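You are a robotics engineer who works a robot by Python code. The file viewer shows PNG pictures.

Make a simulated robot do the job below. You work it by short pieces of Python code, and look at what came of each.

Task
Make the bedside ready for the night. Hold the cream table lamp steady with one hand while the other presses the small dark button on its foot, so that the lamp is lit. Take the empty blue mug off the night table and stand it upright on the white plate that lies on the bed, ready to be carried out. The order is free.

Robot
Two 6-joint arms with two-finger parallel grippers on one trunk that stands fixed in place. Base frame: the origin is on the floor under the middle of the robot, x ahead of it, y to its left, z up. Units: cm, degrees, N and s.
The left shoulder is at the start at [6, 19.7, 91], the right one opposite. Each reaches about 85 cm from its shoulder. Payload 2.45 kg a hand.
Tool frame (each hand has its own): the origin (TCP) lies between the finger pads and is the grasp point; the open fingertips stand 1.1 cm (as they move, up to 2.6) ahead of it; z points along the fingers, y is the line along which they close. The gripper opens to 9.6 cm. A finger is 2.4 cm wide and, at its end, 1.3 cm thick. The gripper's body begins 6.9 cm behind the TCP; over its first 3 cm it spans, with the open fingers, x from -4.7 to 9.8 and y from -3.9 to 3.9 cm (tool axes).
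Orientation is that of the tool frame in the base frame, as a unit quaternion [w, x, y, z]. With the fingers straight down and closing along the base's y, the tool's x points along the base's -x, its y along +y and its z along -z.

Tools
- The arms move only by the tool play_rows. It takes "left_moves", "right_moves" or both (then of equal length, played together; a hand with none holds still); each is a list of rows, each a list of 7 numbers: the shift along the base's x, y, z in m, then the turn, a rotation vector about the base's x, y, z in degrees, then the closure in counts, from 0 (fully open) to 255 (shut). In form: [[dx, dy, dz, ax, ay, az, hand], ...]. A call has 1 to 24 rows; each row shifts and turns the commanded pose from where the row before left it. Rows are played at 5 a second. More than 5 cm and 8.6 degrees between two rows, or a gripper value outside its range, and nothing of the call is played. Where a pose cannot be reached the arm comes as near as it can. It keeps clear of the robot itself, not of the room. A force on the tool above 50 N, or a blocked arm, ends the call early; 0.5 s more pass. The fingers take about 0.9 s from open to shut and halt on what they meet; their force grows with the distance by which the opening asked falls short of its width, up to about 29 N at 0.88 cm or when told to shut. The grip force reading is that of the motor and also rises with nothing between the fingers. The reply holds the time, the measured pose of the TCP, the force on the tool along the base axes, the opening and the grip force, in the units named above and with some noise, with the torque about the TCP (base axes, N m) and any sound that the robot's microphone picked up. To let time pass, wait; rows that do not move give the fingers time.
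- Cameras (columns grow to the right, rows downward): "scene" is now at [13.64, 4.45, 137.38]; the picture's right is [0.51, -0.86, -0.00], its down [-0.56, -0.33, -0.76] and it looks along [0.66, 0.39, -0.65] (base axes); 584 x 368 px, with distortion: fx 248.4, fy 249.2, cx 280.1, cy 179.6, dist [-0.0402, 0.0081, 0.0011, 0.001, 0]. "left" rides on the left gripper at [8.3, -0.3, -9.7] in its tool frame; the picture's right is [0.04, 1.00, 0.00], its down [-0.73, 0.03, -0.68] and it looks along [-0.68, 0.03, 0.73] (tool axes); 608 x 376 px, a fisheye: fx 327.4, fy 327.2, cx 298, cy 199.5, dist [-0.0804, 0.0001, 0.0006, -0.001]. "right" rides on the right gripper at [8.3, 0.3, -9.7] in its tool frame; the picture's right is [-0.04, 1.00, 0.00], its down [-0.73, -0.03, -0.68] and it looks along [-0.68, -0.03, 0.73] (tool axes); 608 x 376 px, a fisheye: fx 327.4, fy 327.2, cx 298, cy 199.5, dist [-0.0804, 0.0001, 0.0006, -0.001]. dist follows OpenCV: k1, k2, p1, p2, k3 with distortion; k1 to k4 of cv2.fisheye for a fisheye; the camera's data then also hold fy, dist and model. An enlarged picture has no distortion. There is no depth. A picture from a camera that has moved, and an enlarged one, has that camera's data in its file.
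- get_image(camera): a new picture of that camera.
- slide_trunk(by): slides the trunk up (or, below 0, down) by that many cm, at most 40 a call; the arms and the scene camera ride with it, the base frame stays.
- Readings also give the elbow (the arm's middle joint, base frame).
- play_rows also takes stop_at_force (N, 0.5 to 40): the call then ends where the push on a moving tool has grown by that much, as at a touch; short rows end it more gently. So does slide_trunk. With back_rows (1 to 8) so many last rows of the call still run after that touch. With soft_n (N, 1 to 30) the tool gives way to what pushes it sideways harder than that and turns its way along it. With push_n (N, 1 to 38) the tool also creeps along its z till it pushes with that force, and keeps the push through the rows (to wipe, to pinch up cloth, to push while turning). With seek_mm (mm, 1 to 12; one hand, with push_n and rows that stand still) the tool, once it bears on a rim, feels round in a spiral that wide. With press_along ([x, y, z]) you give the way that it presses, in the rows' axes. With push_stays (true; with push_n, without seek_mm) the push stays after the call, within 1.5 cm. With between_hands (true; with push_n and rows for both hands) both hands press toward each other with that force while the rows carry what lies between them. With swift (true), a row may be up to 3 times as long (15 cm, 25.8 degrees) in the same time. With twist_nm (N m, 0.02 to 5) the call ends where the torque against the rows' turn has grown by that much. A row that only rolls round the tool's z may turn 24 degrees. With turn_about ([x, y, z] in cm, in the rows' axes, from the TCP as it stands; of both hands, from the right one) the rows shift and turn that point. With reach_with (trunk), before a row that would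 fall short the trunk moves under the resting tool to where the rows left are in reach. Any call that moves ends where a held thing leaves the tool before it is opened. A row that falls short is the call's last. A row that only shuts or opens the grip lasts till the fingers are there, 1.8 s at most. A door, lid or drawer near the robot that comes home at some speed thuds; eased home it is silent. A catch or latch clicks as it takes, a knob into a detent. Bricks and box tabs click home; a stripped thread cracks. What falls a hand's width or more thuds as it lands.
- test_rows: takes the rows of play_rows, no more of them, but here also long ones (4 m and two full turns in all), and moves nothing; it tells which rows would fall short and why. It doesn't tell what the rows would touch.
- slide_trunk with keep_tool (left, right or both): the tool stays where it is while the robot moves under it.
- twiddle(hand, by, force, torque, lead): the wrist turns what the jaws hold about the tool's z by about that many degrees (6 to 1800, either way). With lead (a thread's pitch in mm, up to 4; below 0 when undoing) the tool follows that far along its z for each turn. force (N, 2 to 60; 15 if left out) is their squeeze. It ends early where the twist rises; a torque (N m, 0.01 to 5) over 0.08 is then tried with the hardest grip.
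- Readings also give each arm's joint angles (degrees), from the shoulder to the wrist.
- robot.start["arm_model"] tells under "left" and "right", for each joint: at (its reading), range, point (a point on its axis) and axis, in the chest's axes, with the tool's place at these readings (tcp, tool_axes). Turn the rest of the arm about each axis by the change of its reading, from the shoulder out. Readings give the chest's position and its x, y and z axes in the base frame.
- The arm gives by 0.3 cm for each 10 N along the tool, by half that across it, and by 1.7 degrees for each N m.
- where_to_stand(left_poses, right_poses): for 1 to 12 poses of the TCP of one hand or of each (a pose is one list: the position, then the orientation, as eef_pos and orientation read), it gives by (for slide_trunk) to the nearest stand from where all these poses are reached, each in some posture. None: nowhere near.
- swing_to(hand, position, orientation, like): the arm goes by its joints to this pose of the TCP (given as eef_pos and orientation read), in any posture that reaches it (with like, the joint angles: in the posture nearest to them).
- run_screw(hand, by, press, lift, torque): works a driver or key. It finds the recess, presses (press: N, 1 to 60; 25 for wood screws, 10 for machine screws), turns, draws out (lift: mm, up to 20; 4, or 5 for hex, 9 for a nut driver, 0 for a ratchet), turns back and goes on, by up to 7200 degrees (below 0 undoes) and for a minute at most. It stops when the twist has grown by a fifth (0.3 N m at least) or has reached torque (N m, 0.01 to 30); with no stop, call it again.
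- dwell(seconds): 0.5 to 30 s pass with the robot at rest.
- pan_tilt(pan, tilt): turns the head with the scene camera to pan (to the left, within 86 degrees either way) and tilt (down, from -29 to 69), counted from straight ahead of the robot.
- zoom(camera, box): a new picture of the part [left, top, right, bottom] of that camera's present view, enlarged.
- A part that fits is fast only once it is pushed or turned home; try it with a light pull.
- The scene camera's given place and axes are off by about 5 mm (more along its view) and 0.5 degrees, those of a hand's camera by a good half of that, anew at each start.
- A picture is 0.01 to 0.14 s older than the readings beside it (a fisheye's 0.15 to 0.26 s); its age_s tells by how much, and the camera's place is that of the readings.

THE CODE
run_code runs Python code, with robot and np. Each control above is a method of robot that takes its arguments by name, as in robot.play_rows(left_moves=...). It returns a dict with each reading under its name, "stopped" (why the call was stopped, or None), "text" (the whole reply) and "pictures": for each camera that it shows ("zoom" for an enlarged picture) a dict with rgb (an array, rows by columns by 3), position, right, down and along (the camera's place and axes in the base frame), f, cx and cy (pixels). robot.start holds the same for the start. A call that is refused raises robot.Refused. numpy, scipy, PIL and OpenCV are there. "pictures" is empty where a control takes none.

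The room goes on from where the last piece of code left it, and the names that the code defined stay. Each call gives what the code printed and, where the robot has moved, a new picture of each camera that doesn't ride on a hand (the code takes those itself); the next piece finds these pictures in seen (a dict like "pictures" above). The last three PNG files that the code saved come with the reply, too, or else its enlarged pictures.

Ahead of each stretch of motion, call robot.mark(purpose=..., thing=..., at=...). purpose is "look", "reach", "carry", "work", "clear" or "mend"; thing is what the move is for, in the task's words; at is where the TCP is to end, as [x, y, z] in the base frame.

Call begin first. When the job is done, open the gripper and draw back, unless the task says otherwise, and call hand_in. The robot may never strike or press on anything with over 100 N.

Request:
begin()

```text
The code runs in /workdir/runs/start0.
clock: 0.0
left_eef_pos: [39.13, 27.63, 85.24]
left_orientation: [0.0, 0.001, 1.0, 0.001]
left_ft_force: [-0.7, 0.4, 0.3]
left_ft_torque: [0.0, 0.01, 0.01]
left_width: 9.6
left_grasp_force: 0.0
left_joint angles: [3.1, 8.1, 0.0, 119.0, -24.8, 54.5, 11.7]
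left_elbow: [14.12, 31.21, 121.47]
right_eef_pos: [56.52, -6.04, 83.91]
right_orientation: [0.0, 0.0, 1.0, 0.0]
right_ft_force: [0.1, 0.3, -0.2]
right_ft_torque: [0.01, -0.03, -0.02]
right_width: 9.58
right_grasp_force: 0.0
right_joint angles: [-19.6, 46.8, 0.0, 72.2, -20.2, 69.2, 28.2]
right_elbow: [31.2, -18.21, 113.16]
trunk travel left (down, up): [-38.5, 20.5]
chest position: [0.04, 0.05, 90.81]
chest axes: [[1.0, -0.0002, -0.0006], [0.0002, 1.0, 0.0], [0.0006, 0.0, 1.0]]
head pan, tilt: [30.5, 40.2]
at 0 s; pictures: scene
```

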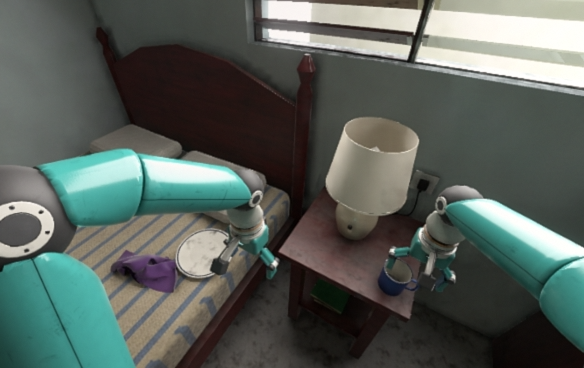

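```python
import numpy as np, cv2
from PIL import Image
print(robot.start.keys())
print(robot.start['arm_model'])
P=robot.start['pictures']['scene']
print({k:v for k,v in P.items() if k!='rgb'})
def save(p,name,s=1):
    im=Image.fromarray(p['rgb'] if isinstance(p,dict) else p)
    if s!=1: im=im.resize((int(im.width*s),int(im.height*s)),Image.LANCZOS)
    im.save(name)
z1=robot.zoom(camera='scene',box=[270,100,470,330])
print(z1['text'])
z1=z1['pictures']['zoom'];print(z1['rgb'].shape,{k:v for k,v in z1.items() if k!='rgb'})
save(z1,'z1.png')
l0=robot.get_image(camera='left')['pictures']['left'];save(l0,'l0.png',1.5)
r0=robot.get_image(camera='right')['pictures']['right'];save(r0,'r0.png',1.5)
print({k:v for k,v in r0.items() if k!='rgb'})
```

```text
dict_keys(['stopped', 'text', 'clock', 'left_eef_pos', 'left_orientation', 'left_ft_force', 'left_ft_torque', 'left_width', 'left_grasp_force', 'left_joint angles', 'left_elbow', 'right_eef_pos', 'right_orientation', 'right_ft_force', 'right_ft_torque', 'right_width', 'right_grasp_force', 'right_joint angles', 'right_elbow', 'trunk travel left (down, up)', 'chest position', 'chest axes', 'head pan, tilt', 'pictures', 'arm_model'])
{'left': {'at': [3.07, 8.09, 0.0, 118.96, -24.83, 54.49, 11.75], 'range': [[-129.0, 129.0], [-84.0, 118.0], [0.0, 0.0], [2.0, 147.0], [-164.0, 164.0], [-115.0, 115.0], [-172.0, 172.0]], 'point': [[5.95, 14.3, -14.7], [5.94, 19.72, 0.15], [7.35, 23.2, 9.47], [14.14, 31.32, 30.67], [23.55, 30.88, 28.0], [39.01, 27.65, 16.75], [39.02, 27.65, 9.75]], 'axis': [[-0.0006, 0.3429, 0.9394], [-0.0533, 0.938, -0.3424], [0.0, 0.0, 0.0], [-0.0533, 0.938, -0.3424], [-0.7973, 0.1665, 0.5801], [0.2042, 0.9789, -0.0003], [-0.0008, 0.0005, 1.0]], 'slides': [False, False, False, False, False, False, False], 'tcp':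 [39.03, 27.64, -5.41], 'tool_axes': [[-1.0, 0.0006, -0.0008], [0.0006, 1.0, -0.0005], [0.0008, -0.0005, -1.0]]}, 'right': {'at': [-19.64, 46.8, 0.0, 72.19, -20.2, 69.24, 28.24], 'range': [[-129.0, 129.0], [-84.0, 118.0], [0.0, 0.0], [2.0, 147.0], [-164.0, 164.0], [-115.0, 115.0], [-172.0, 172.0]], 'point': [[5.95, -14.3, -14.7], [5.94, -19.72, 0.15], [12.83, -19.77, 7.46], [31.2, -18.22, 22.36], [40.34, -14.7, 22.25], [56.32, -6.12, 15.38], [56.33, -6.12, 8.38]], 'axis': [[0.0006, 0.3429, -0.9394], [-0.3364, 0.8847, 0.3228], [0.0, 0.0, 0.0], [-0.3364, 0.8847, 0.3228], [0.824, 0.4424, -0.3539], [-0.4731, 0.881, -0.0002], [0.0006, 0.0001, -1.0]], 'slides': [False, False, False, False, False, False, False], 'tcp': [56.34, -6.12, -6.78], 'tool_axes': [[-1.0, 0.0001, -0.0006], [0.0001, 1.0, 0.0001], [0.0006, 0.0001, -1.0]]}}
{'position': array([ 13.64,   4.45, 137.38]), 'right': array([ 5.070e-01, -8.619e-01, -3.000e-04]), 'down': array([-0.5569, -0.3273, -0.7633]), 'along': array([ 0.6578,  0.3872, -0.646 ]), 'f': 248.4, 'cx': 280.1, 'cy': 179.6, 'fy': 249.2, 'dist': array([-0.0402,  0.0081,  0.0011,  0.001 ,  0.    ]), 'model': 'radial', 'age_s': 0.051}
1.58 times; it has an f, cx and cy of its own
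(372, 584, 3) {'position': array([ 13.64,   4.45, 137.38]), 'right': array([ 5.070e-01, -8.619e-01, -3.000e-04]), 'down': array([-0.5569, -0.3273, -0.7633]), 'along': array([ 0.6578,  0.3872, -0.646 ]), 'f': 392.4, 'cx': 145.7, 'cy': 128.6, 'age_s': 0.051}
{'position': array([48.22, -5.82, 93.58]), 'right': array([4.060e-02, 9.992e-01, 5.000e-04]), 'down': array([ 0.7336, -0.0301,  0.6789]), 'along': array([ 0.6784, -0.0272, -0.7342]), 'f': 327.4, 'cx': 298.0, 'cy': 199.5, 'fy': 327.2, 'dist': array([-0.0804,  0.0001,  0.0006, -0.001 ]), 'model': 'fisheye', 'age_s': 0.195}
at 0 s; pictures: z1.png, l0.png, r0.png
```

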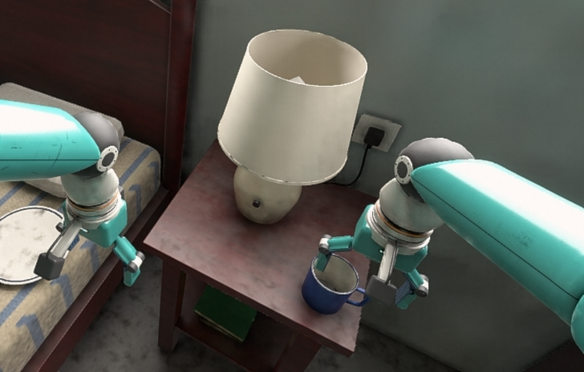

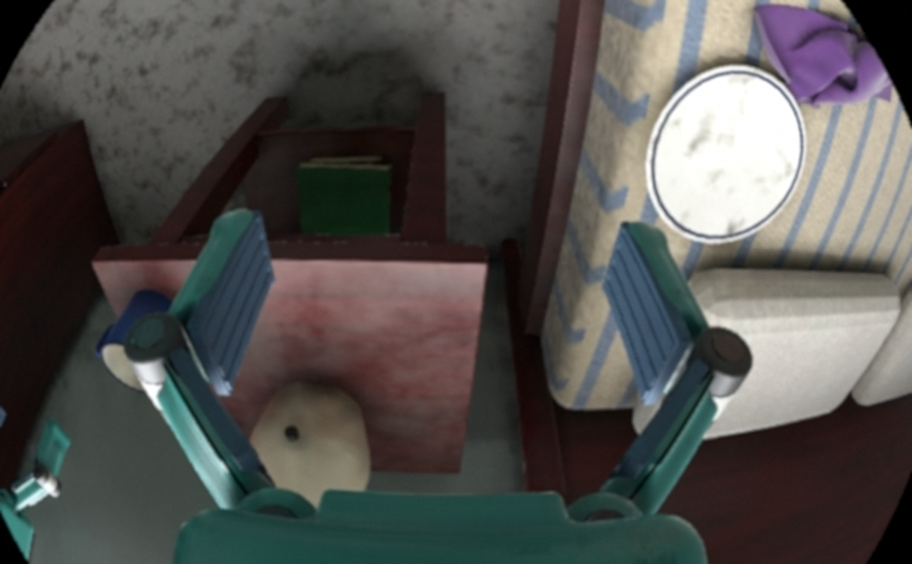

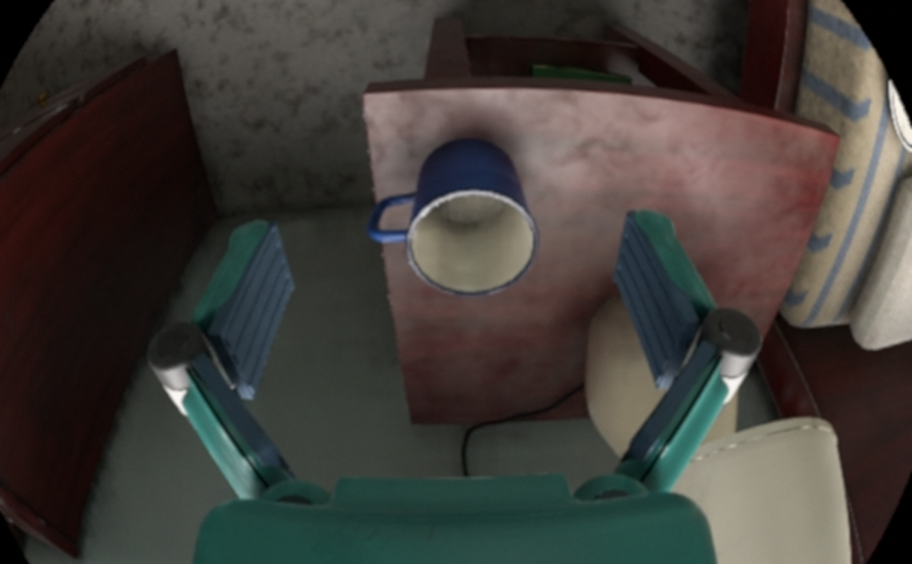

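```python
from scipy.spatial.transform import Rotation as R
from scipy.optimize import least_squares
def KD(p):
    K=np.array([[p['f'],0,p['cx']],[0,p.get('fy',p['f']),p['cy']],[0,0,1.]])
    return K,p.get('dist',None),p.get('model',None)
def ray(p,u,v):
    K,D,m=KD(p)
    pt=np.array([[[u,v]]],float)
    if m=='fisheye': x,y=cv2.fisheye.undistortPoints(pt,K,np.array(D,float))[0,0]
    elif D is not None: x,y=cv2.undistortPoints(pt,K,np.array(D,float))[0,0]
    else: x,y=(u-K[0,2])/K[0,0],(v-K[1,2])/K[1,1]
    d=x*np.array(p['right'])+y*np.array(p['down'])+np.array(p['along'])
    return np.array(p['position'],float),d/np.linalg.norm(d)
def proj(p,X):
    X=np.atleast_2d(np.array(X,float))
    K,D,m=KD(p)
    M=np.array([p['right'],p['down'],p['along']])
    C=(X-p['position'])@M.T
    if m=='fisheye':
        r=np.hypot(C[:,0],C[:,1]);th=np.arctan2(r,C[:,2])
        td=th*(1+D[0]*th**2+D[1]*th**4+D[2]*th**6+D[3]*th**8)
        xy=C[:,:2]/np.maximum(r,1e-9)[:,None]*td[:,None]
        return xy*[K[0,0],K[1,1]]+[K[0,2],K[1,2]]
    return cv2.projectPoints(C,np.zeros(3),np.zeros(3),K,np.zeros(5) if D is None else np.array(D,float))[0][:,0]
def tri(*obs):
    A=np.zeros((3,3));b=np.zeros(3);rs=[ray(*o) for o in obs]
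    for o,d in rs:
        M=np.eye(3)-np.outer(d,d);A+=M;b+=M@o
    X=np.linalg.solve(A,b)
    return X,[float(np.linalg.norm(np.cross(X-o,d))) for o,d in rs]
def onz(p,u,v,z):
    o,d=ray(p,u,v);return o+d*(z-o[2])/d[2]
def zoom(c,box,name=None,s=1.5):
    p=robot.zoom(camera=c,box=box)['pictures']['zoom']
    if name: save(p,name,s)
    return p
np.set_printoptions(precision=2,suppress=True)
zs_l=zoom('scene',[310,190,405,250],'a.png',2)
zl_l=zoom('left',[130,240,290,340],'b.png',2)
zs_m=zoom('scene',[355,245,450,305],'c.png',2)
print(zs_l['rgb'].shape,zl_l['rgb'].shape,zs_m['rgb'].shape)
```

```text
(372, 584, 3) (608, 608, 3) (372, 584, 3)
at 0 s; pictures: a.png, b.png, c.png
```

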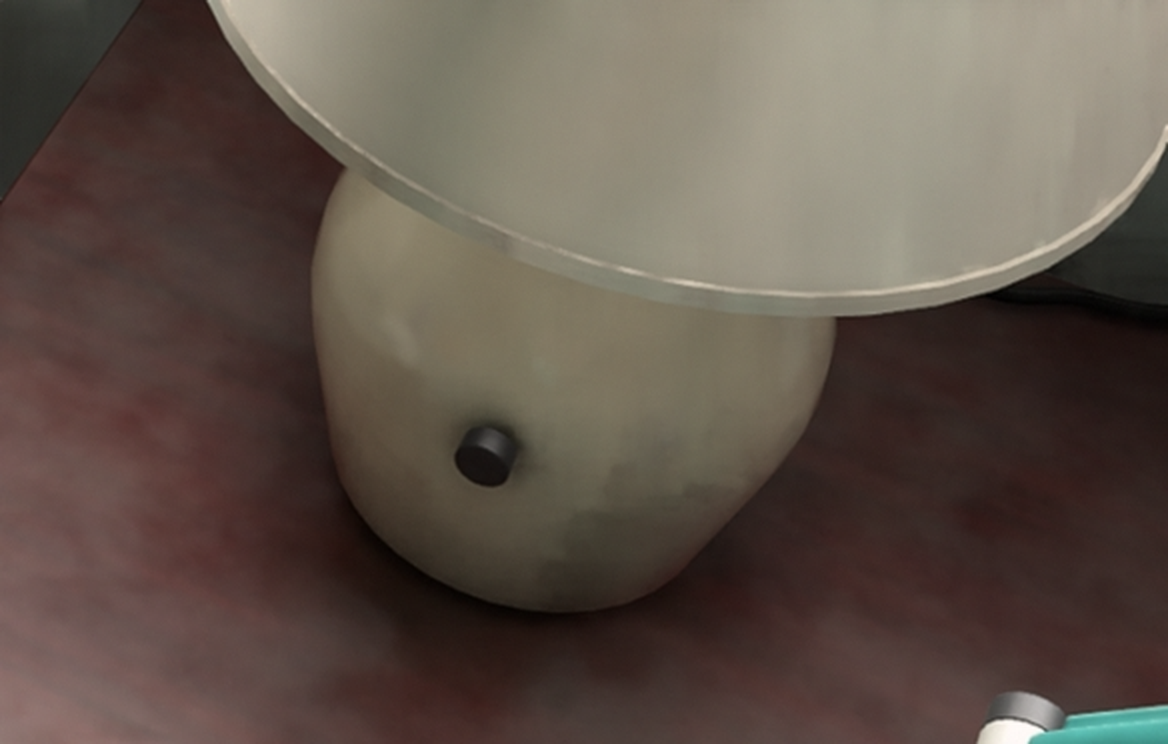

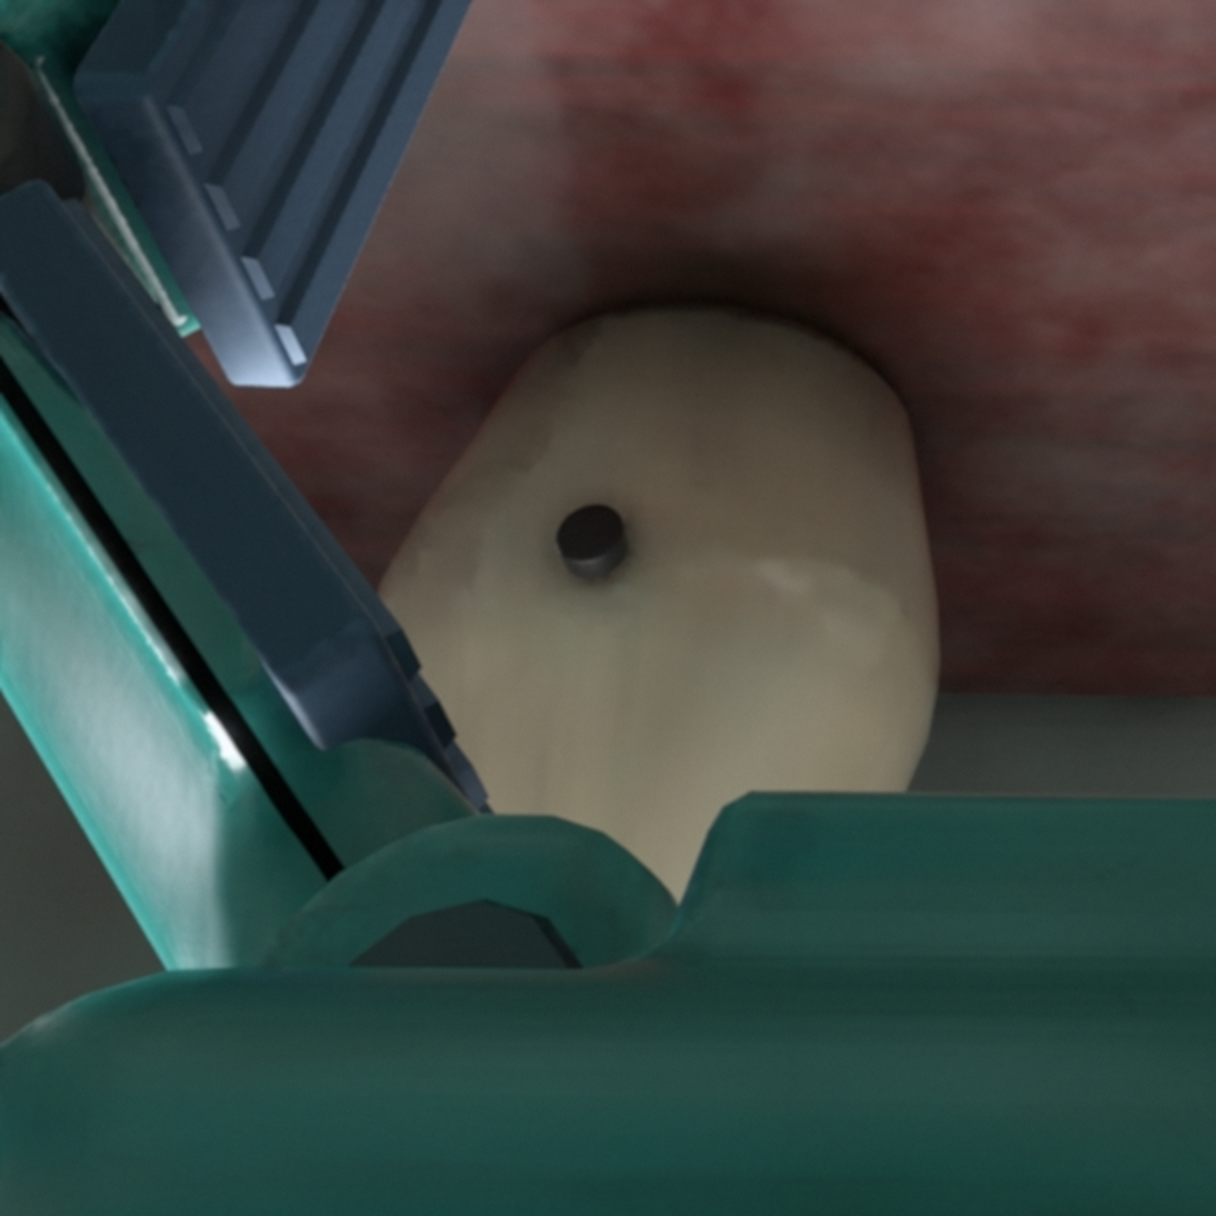

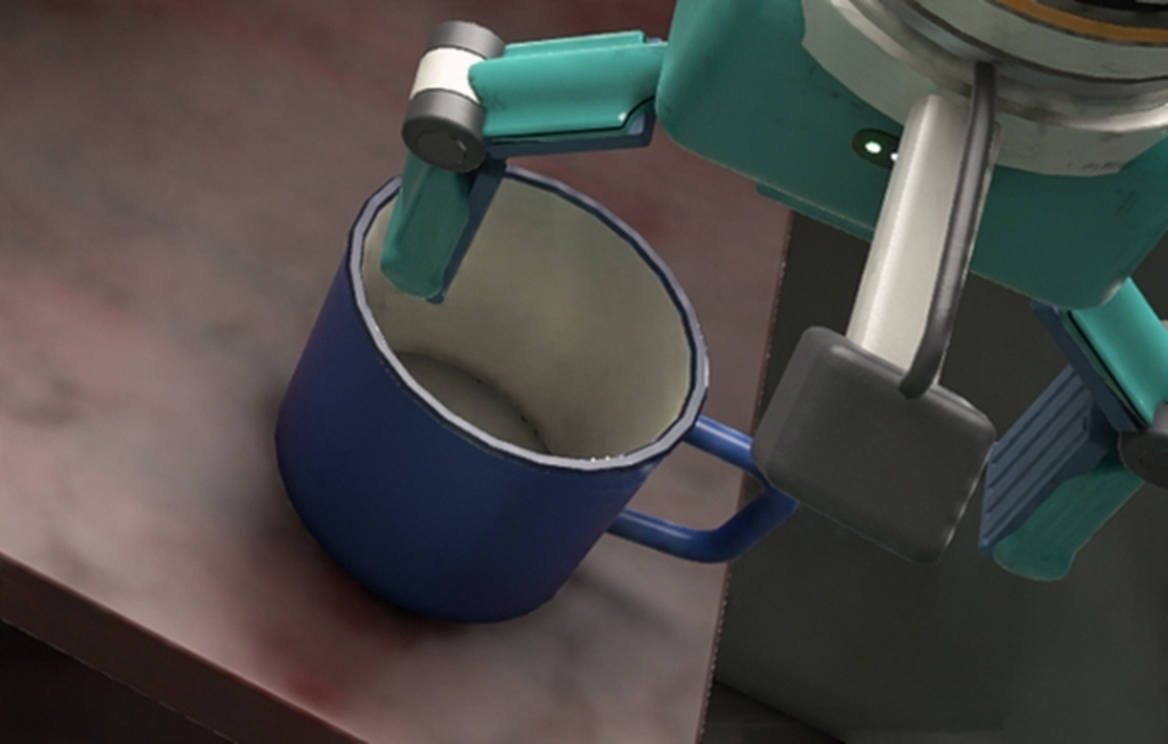

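```python
B,e=tri((zs_l,483/2,462/2),(zl_l,590/2,532/2));print('button',B,e)
# table corners
print('FL corner',tri((z1,143/1,242),(l0,487/1.5,262/1.5),(r0,839/1.5,137/1.5)))
print('FR corner',tri((z1,354,351),(l0,93/1.5,262/1.5),(r0,364/1.5,94/1.5)))
zr_m=zoom('right',[230,80,380,210],'a.png',2)
zs_p=zoom('scene',[160,215,260,290],'b.png',2)
zl_p=zoom('left',[410,25,560,175],'c.png',2)
```

```text
button [74.22 12.   68.68] [0.6498068339373672, 0.6498068339373522]
FL corner (array([58.64, 31.81, 59.65]), [0.7926767662864355, 0.2101854702774094, 0.7266332836881692])
FR corner (array([ 58.67, -13.19,  59.48]), [1.193829632323006, 0.37806206375694806, 1.0140111094960604])
at 0 s; pictures: a.png, b.png, c.png
```

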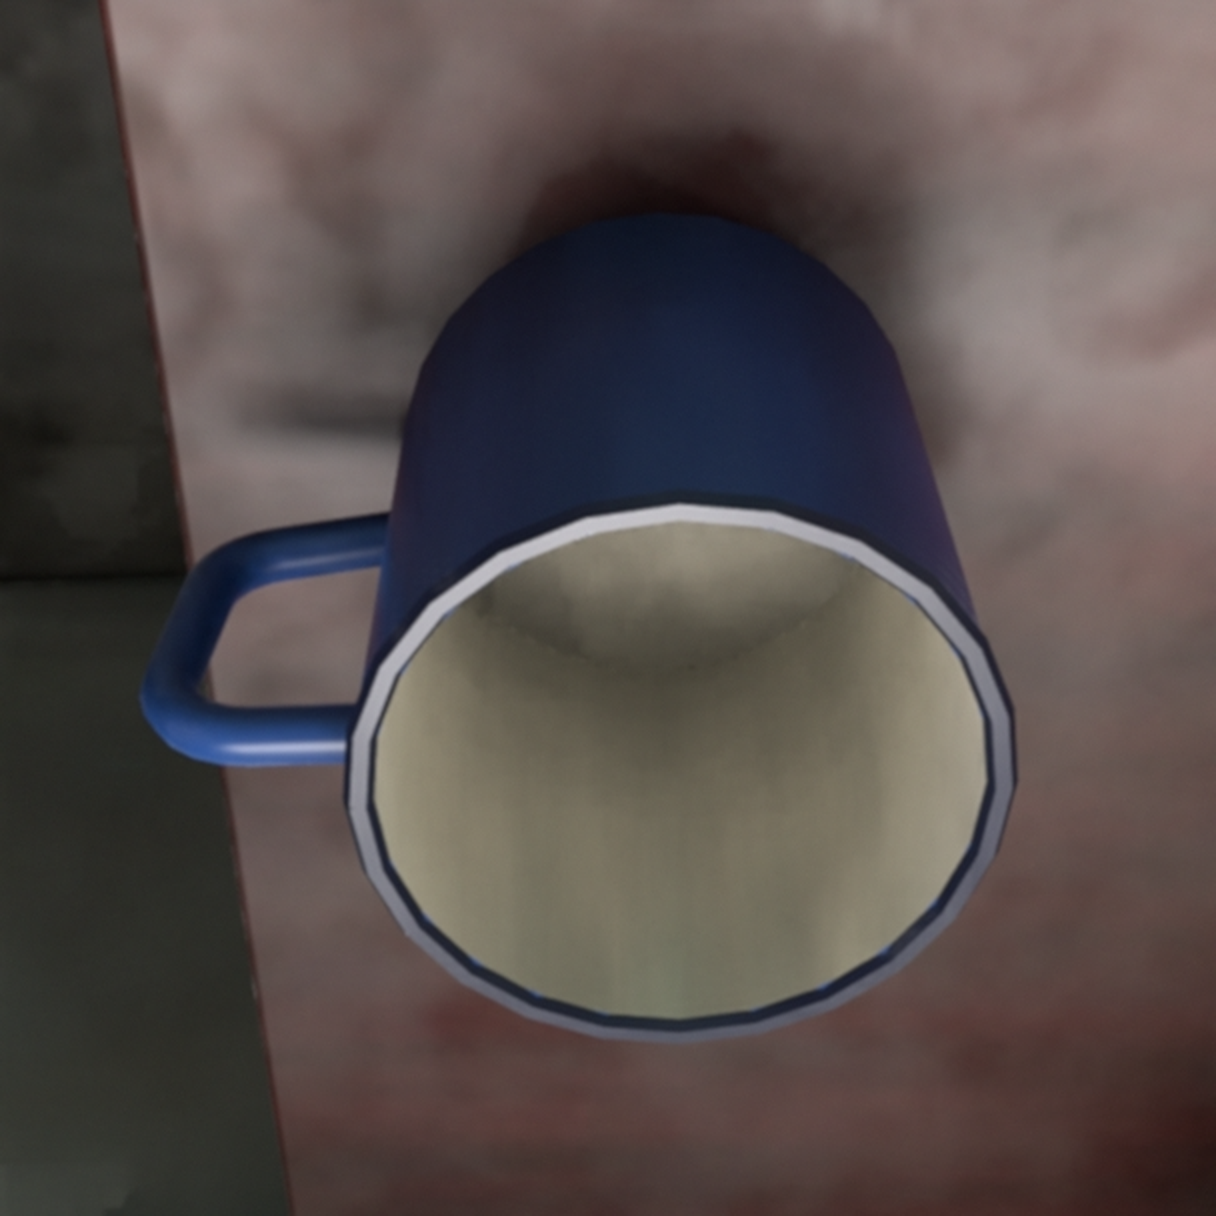

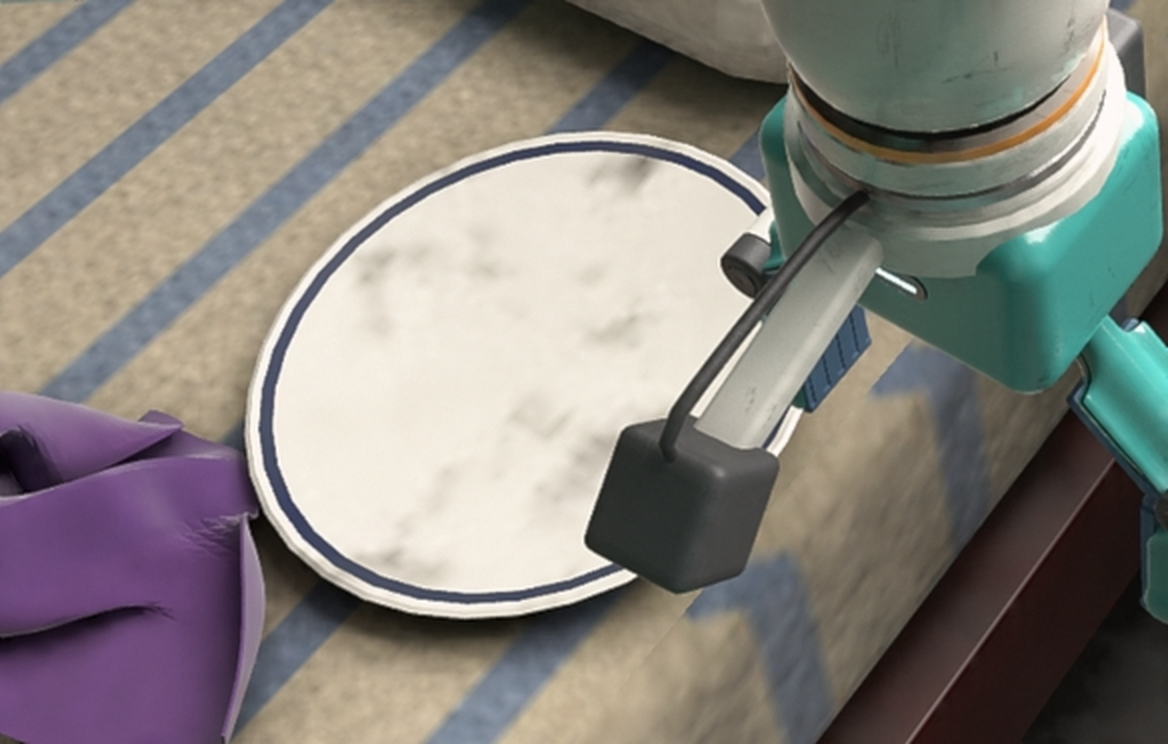

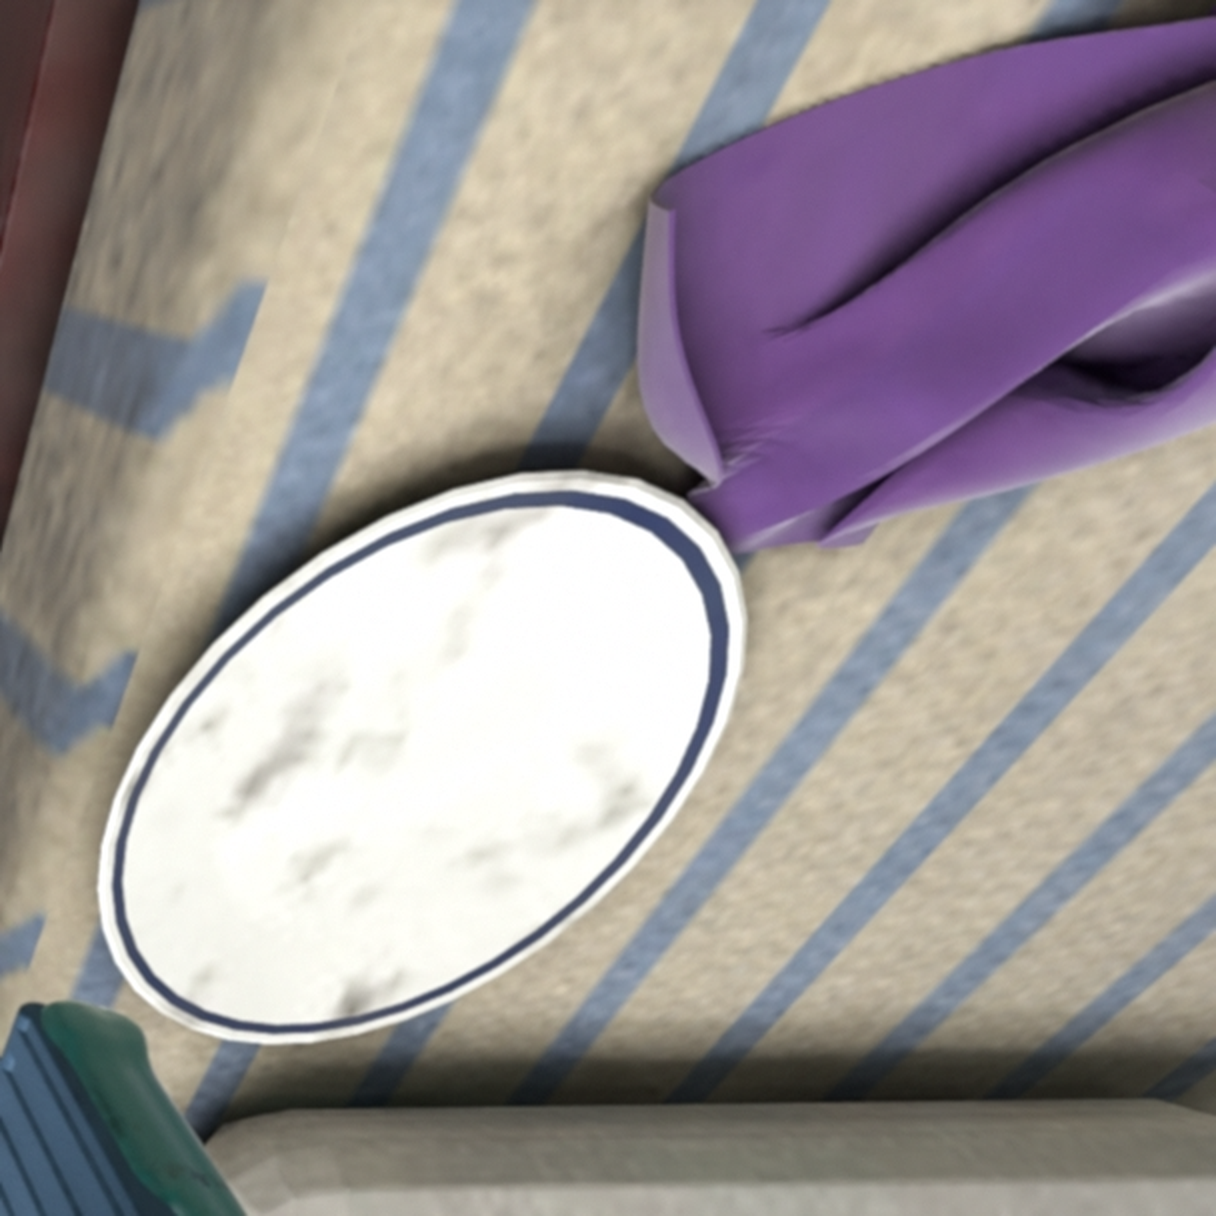

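```python
def circ_res(c,obs):
    out=[]
    for p,pts in obs:
        for u,v in pts:
            X=onz(p,u,v,c[2]);out.append(np.hypot(X[0]-c[0],X[1]-c[1])-c[3])
    return np.array(out)
def fitc(obs,c0,z=None):
    if z is None:
        r=least_squares(circ_res,c0,args=(obs,));return r.x,np.std(r.fun)
    r=least_squares(lambda c:circ_res([c[0],c[1],z,c[2]],obs),[c0[0],c0[1],c0[3]]);return np.array([r.x[0],r.x[1],z,r.x[2]]),np.std(r.fun)
mr=np.array([(345,800),(352,715),(425,600),(495,550),(585,510),(680,497),(775,503),(862,535),(935,582),(988,642),(1014,710),(1018,785),(995,858),(955,925),(897,977),(830,1015),(755,1037),(678,1043),(600,1037),(525,1015),(460,980),(403,928),(365,868)])/2
ms=np.array([(347,262),(352,225),(368,195),(515,168),(560,180),(605,205),(645,240),(678,280),(700,325),(709,372),(703,412),(680,445),(640,467),(595,472),(540,468),(490,450),(443,422),(402,385),(372,343),(353,298)])/2
print('mug rim',fitc([(zr_m,mr),(zs_m,ms)],[66,-5,68,4]))
for z in (67,68,69,70): print(fitc([(zr_m,mr)],[66,-5,68,4],z),fitc([(zs_m,ms)],[66,-5,68,4],z))
mb_r=np.array([(425,360),(447,315),(490,272),(545,240),(605,218),(665,211),(722,217),(780,235),(830,265),(870,305),(895,350)])/2
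mb_s=np.array([(275,440),(281,480),(303,525),(335,563),(380,595),(425,615),(470,622),(515,617),(550,598)])/2
print('mug bot',fitc([(zr_m,mb_r),(zs_m,mb_s)],[66,-5,60,4]))
for z in (59,60,61): print(fitc([(zr_m,mb_r)],[66,-5,68,4],z),fitc([(zs_m,mb_s)],[66,-5,68,4],z))
ps=np.array([(246,430),(258,350),(295,283),(360,218),(440,168),(520,140),(600,131),(680,142),(745,172),(258,500),(300,560),(370,603),(450,618),(540,612),(620,585)])/2
pl=np.array([(98,885),(112,790),(160,705),(240,615),(340,543),(440,495),(545,470),(640,480),(710,520),(745,600),(738,690),(695,790),(620,880),(530,955),(430,1008),(340,1037),(255,1043),(175,1020),(120,965)])/2
print('plate',fitc([(zs_p,ps),(zl_p,pl)],[50,60,55,10]))
for z in (52,54,56,58): print(fitc([(zl_p,pl)],[50,60,55,10],z),fitc([(zs_p,ps)],[50,60,55,10],z))
zs_s=zoom('scene',[290,105,460,245],'a.png',2)
zr_l=zoom('right',[370,180,590,376],'b.png',2)
zs_t=zoom('scene',[260,170,450,330],'c.png',2)
```

```text
mug rim (array([62.88, -5.42, 72.95,  3.86]), np.float64(0.6570582428624665))
(array([68.11, -4.81, 67.  ,  4.54]), np.float64(0.026958611080236065)) (array([66.55, -6.78, 67.  ,  4.37]), np.float64(0.0343646066759419))
(array([67.36, -4.84, 68.  ,  4.37]), np.float64(0.025944366871047994)) (array([65.8 , -6.62, 68.  ,  4.31]), np.float64(0.033876334344656193))
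(array([66.62, -4.88, 69.  ,  4.2 ]), np.float64(0.024930122661858987)) (array([65.05, -6.46, 69.  ,  4.25]), np.float64(0.033388062013368684))
(array([65.87, -4.92, 70.  ,  4.03]), np.float64(0.023915878452669653)) (array([64.3 , -6.31, 70.  ,  4.19]), np.float64(0.03289978968208324))
mug bot (array([70.32, -5.98, 56.14,  5.75]), np.float64(0.749317334722921))
(array([67.46, -4.85, 59.  ,  4.  ]), np.float64(0.01703299199858893)) (array([65.95, -6.63, 59.  ,  3.94]), np.float64(0.016322254985780046))
(array([66.91, -4.88, 60.  ,  3.88]), np.float64(0.01654042427162004)) (array([65.28, -6.49, 60.  ,  3.89]), np.float64(0.016114009834139336))
(array([66.35, -4.91, 61.  ,  3.77]), np.float64(0.016047856544650983)) (array([64.62, -6.35, 61.  ,  3.84]), np.float64(0.015905764682495705))
plate (array([46.74, 57.75, 54.74, 10.93]), np.float64(0.37753828269059203))
(array([48.29, 60.  , 52.  , 11.6 ]), np.float64(0.06447702431172145)) (array([47.39, 59.26, 52.  , 11.41]), np.float64(0.03906861144224519))
(array([47.47, 58.48, 54.  , 11.06]), np.float64(0.06147460175937311)) (array([46.6 , 57.98, 54.  , 11.14]), np.float64(0.038153441345213895))
(array([46.66, 56.95, 56.  , 10.52]), np.float64(0.05847217920702285)) (array([45.81, 56.7 , 56.  , 10.87]), np.float64(0.03723827124818179))
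(array([45.85, 55.43, 58.  ,  9.98]), np.float64(0.055469756654673186)) (array([45.02, 55.41, 58.  , 10.61]), np.float64(0.03632310115115166))
at 0 s; pictures: a.png, b.png, c.png
```

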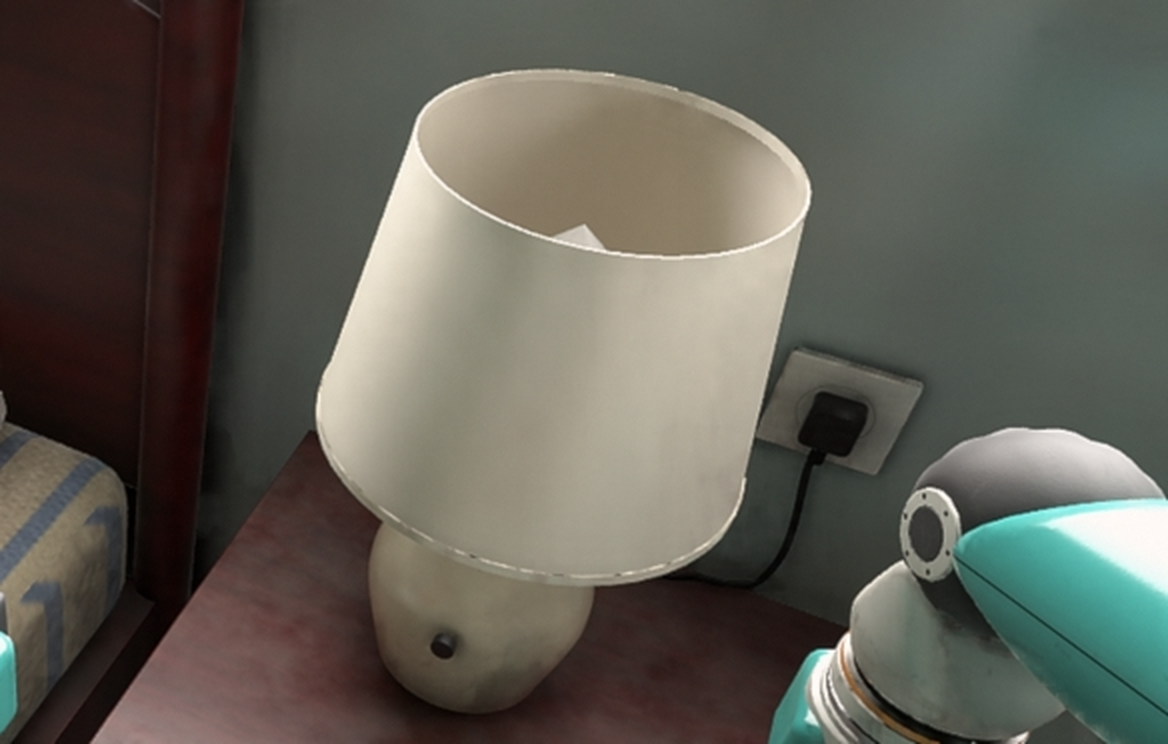

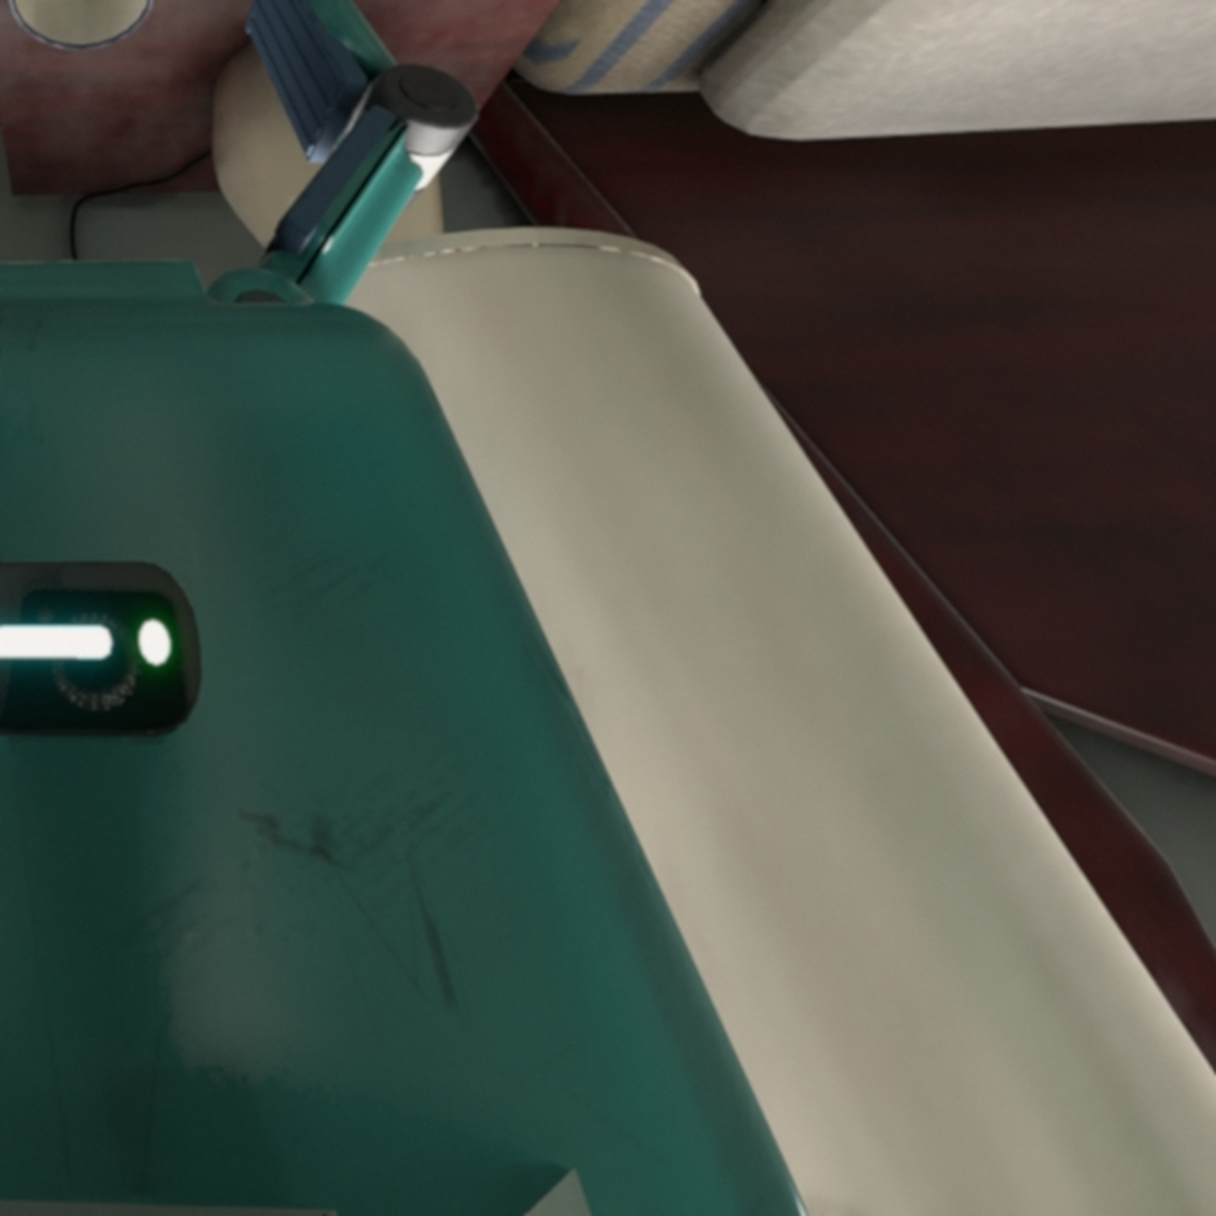

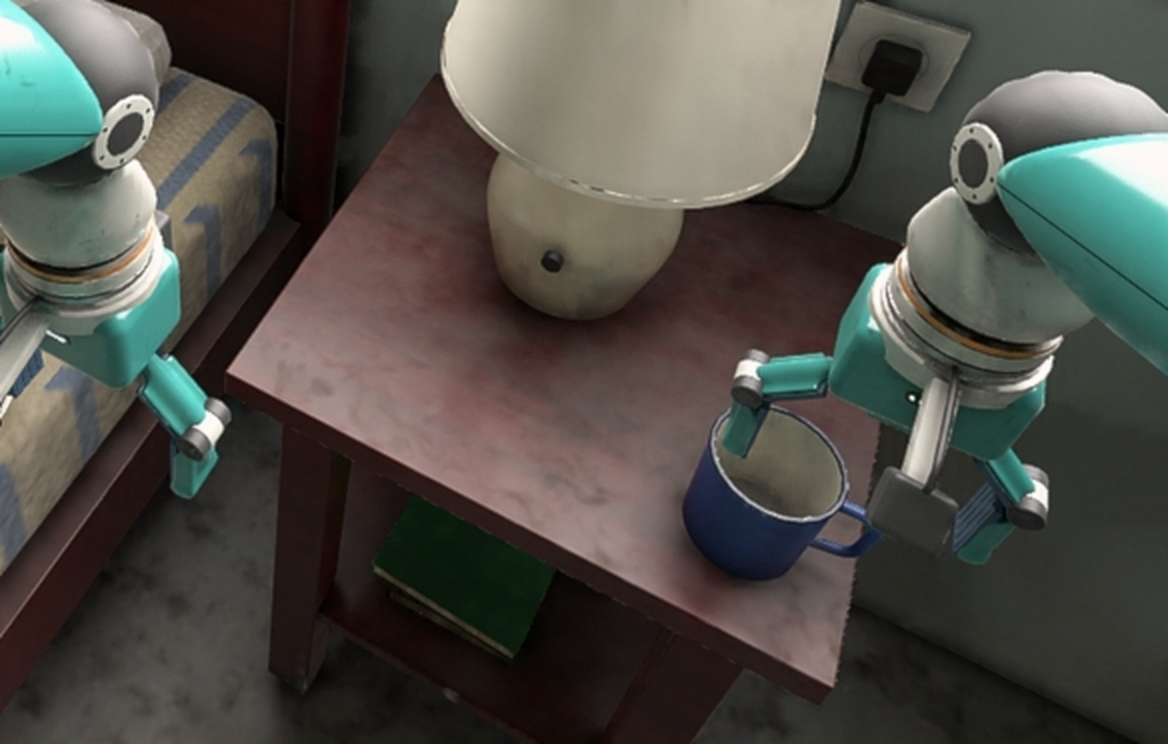

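```python
Z={}
Z['l_FL']=zoom('left',[275,125,375,225]);Z['l_FR']=zoom('left',[30,150,130,250]);Z['l_BL']=zoom('left',[257,250,357,350]);Z['l_h2']=zoom('left',[420,180,520,280])
Z['r_FL']=zoom('right',[500,45,600,145]);Z['r_FR']=zoom('right',[195,20,295,120]);Z['r_h1']=zoom('right',[80,170,180,270]);Z['r_h2']=zoom('right',[420,170,520,270])
def mont(keys,name,cols=2):
    ims=[Z[k]['rgb'] for k in keys];h=max(i.shape[0] for i in ims);w=max(i.shape[1] for i in ims)
    rows=(len(ims)+cols-1)//cols
    M=np.zeros((h*rows,w*cols,3),np.uint8)
    for n,i in enumerate(ims): M[(n//cols)*h:(n//cols)*h+i.shape[0],(n%cols)*w:(n%cols)*w+i.shape[1]]=i
    print(name,keys,w,h);save(M,name)
mont(['l_FL','l_FR','l_BL','l_h2'],'a.png');mont(['r_FL','r_FR','r_h1','r_h2'],'b.png')
Z['s_1']=zoom('scene',[215,225,310,285]);Z['s_2']=zoom('scene',[375,235,470,295]);Z['s_3']=zoom('scene',[355,275,450,335]);Z['s_4']=zoom('scene',[275,160,370,220])
mont(['s_1','s_2','s_3','s_4'],'c.png')
```

```text
a.png ['l_FL', 'l_FR', 'l_BL', 'l_h2'] 608 608
b.png ['r_FL', 'r_FR', 'r_h1', 'r_h2'] 608 608
c.png ['s_1', 's_2', 's_3', 's_4'] 584 372
at 0 s; pictures: a.png, b.png, c.png
```

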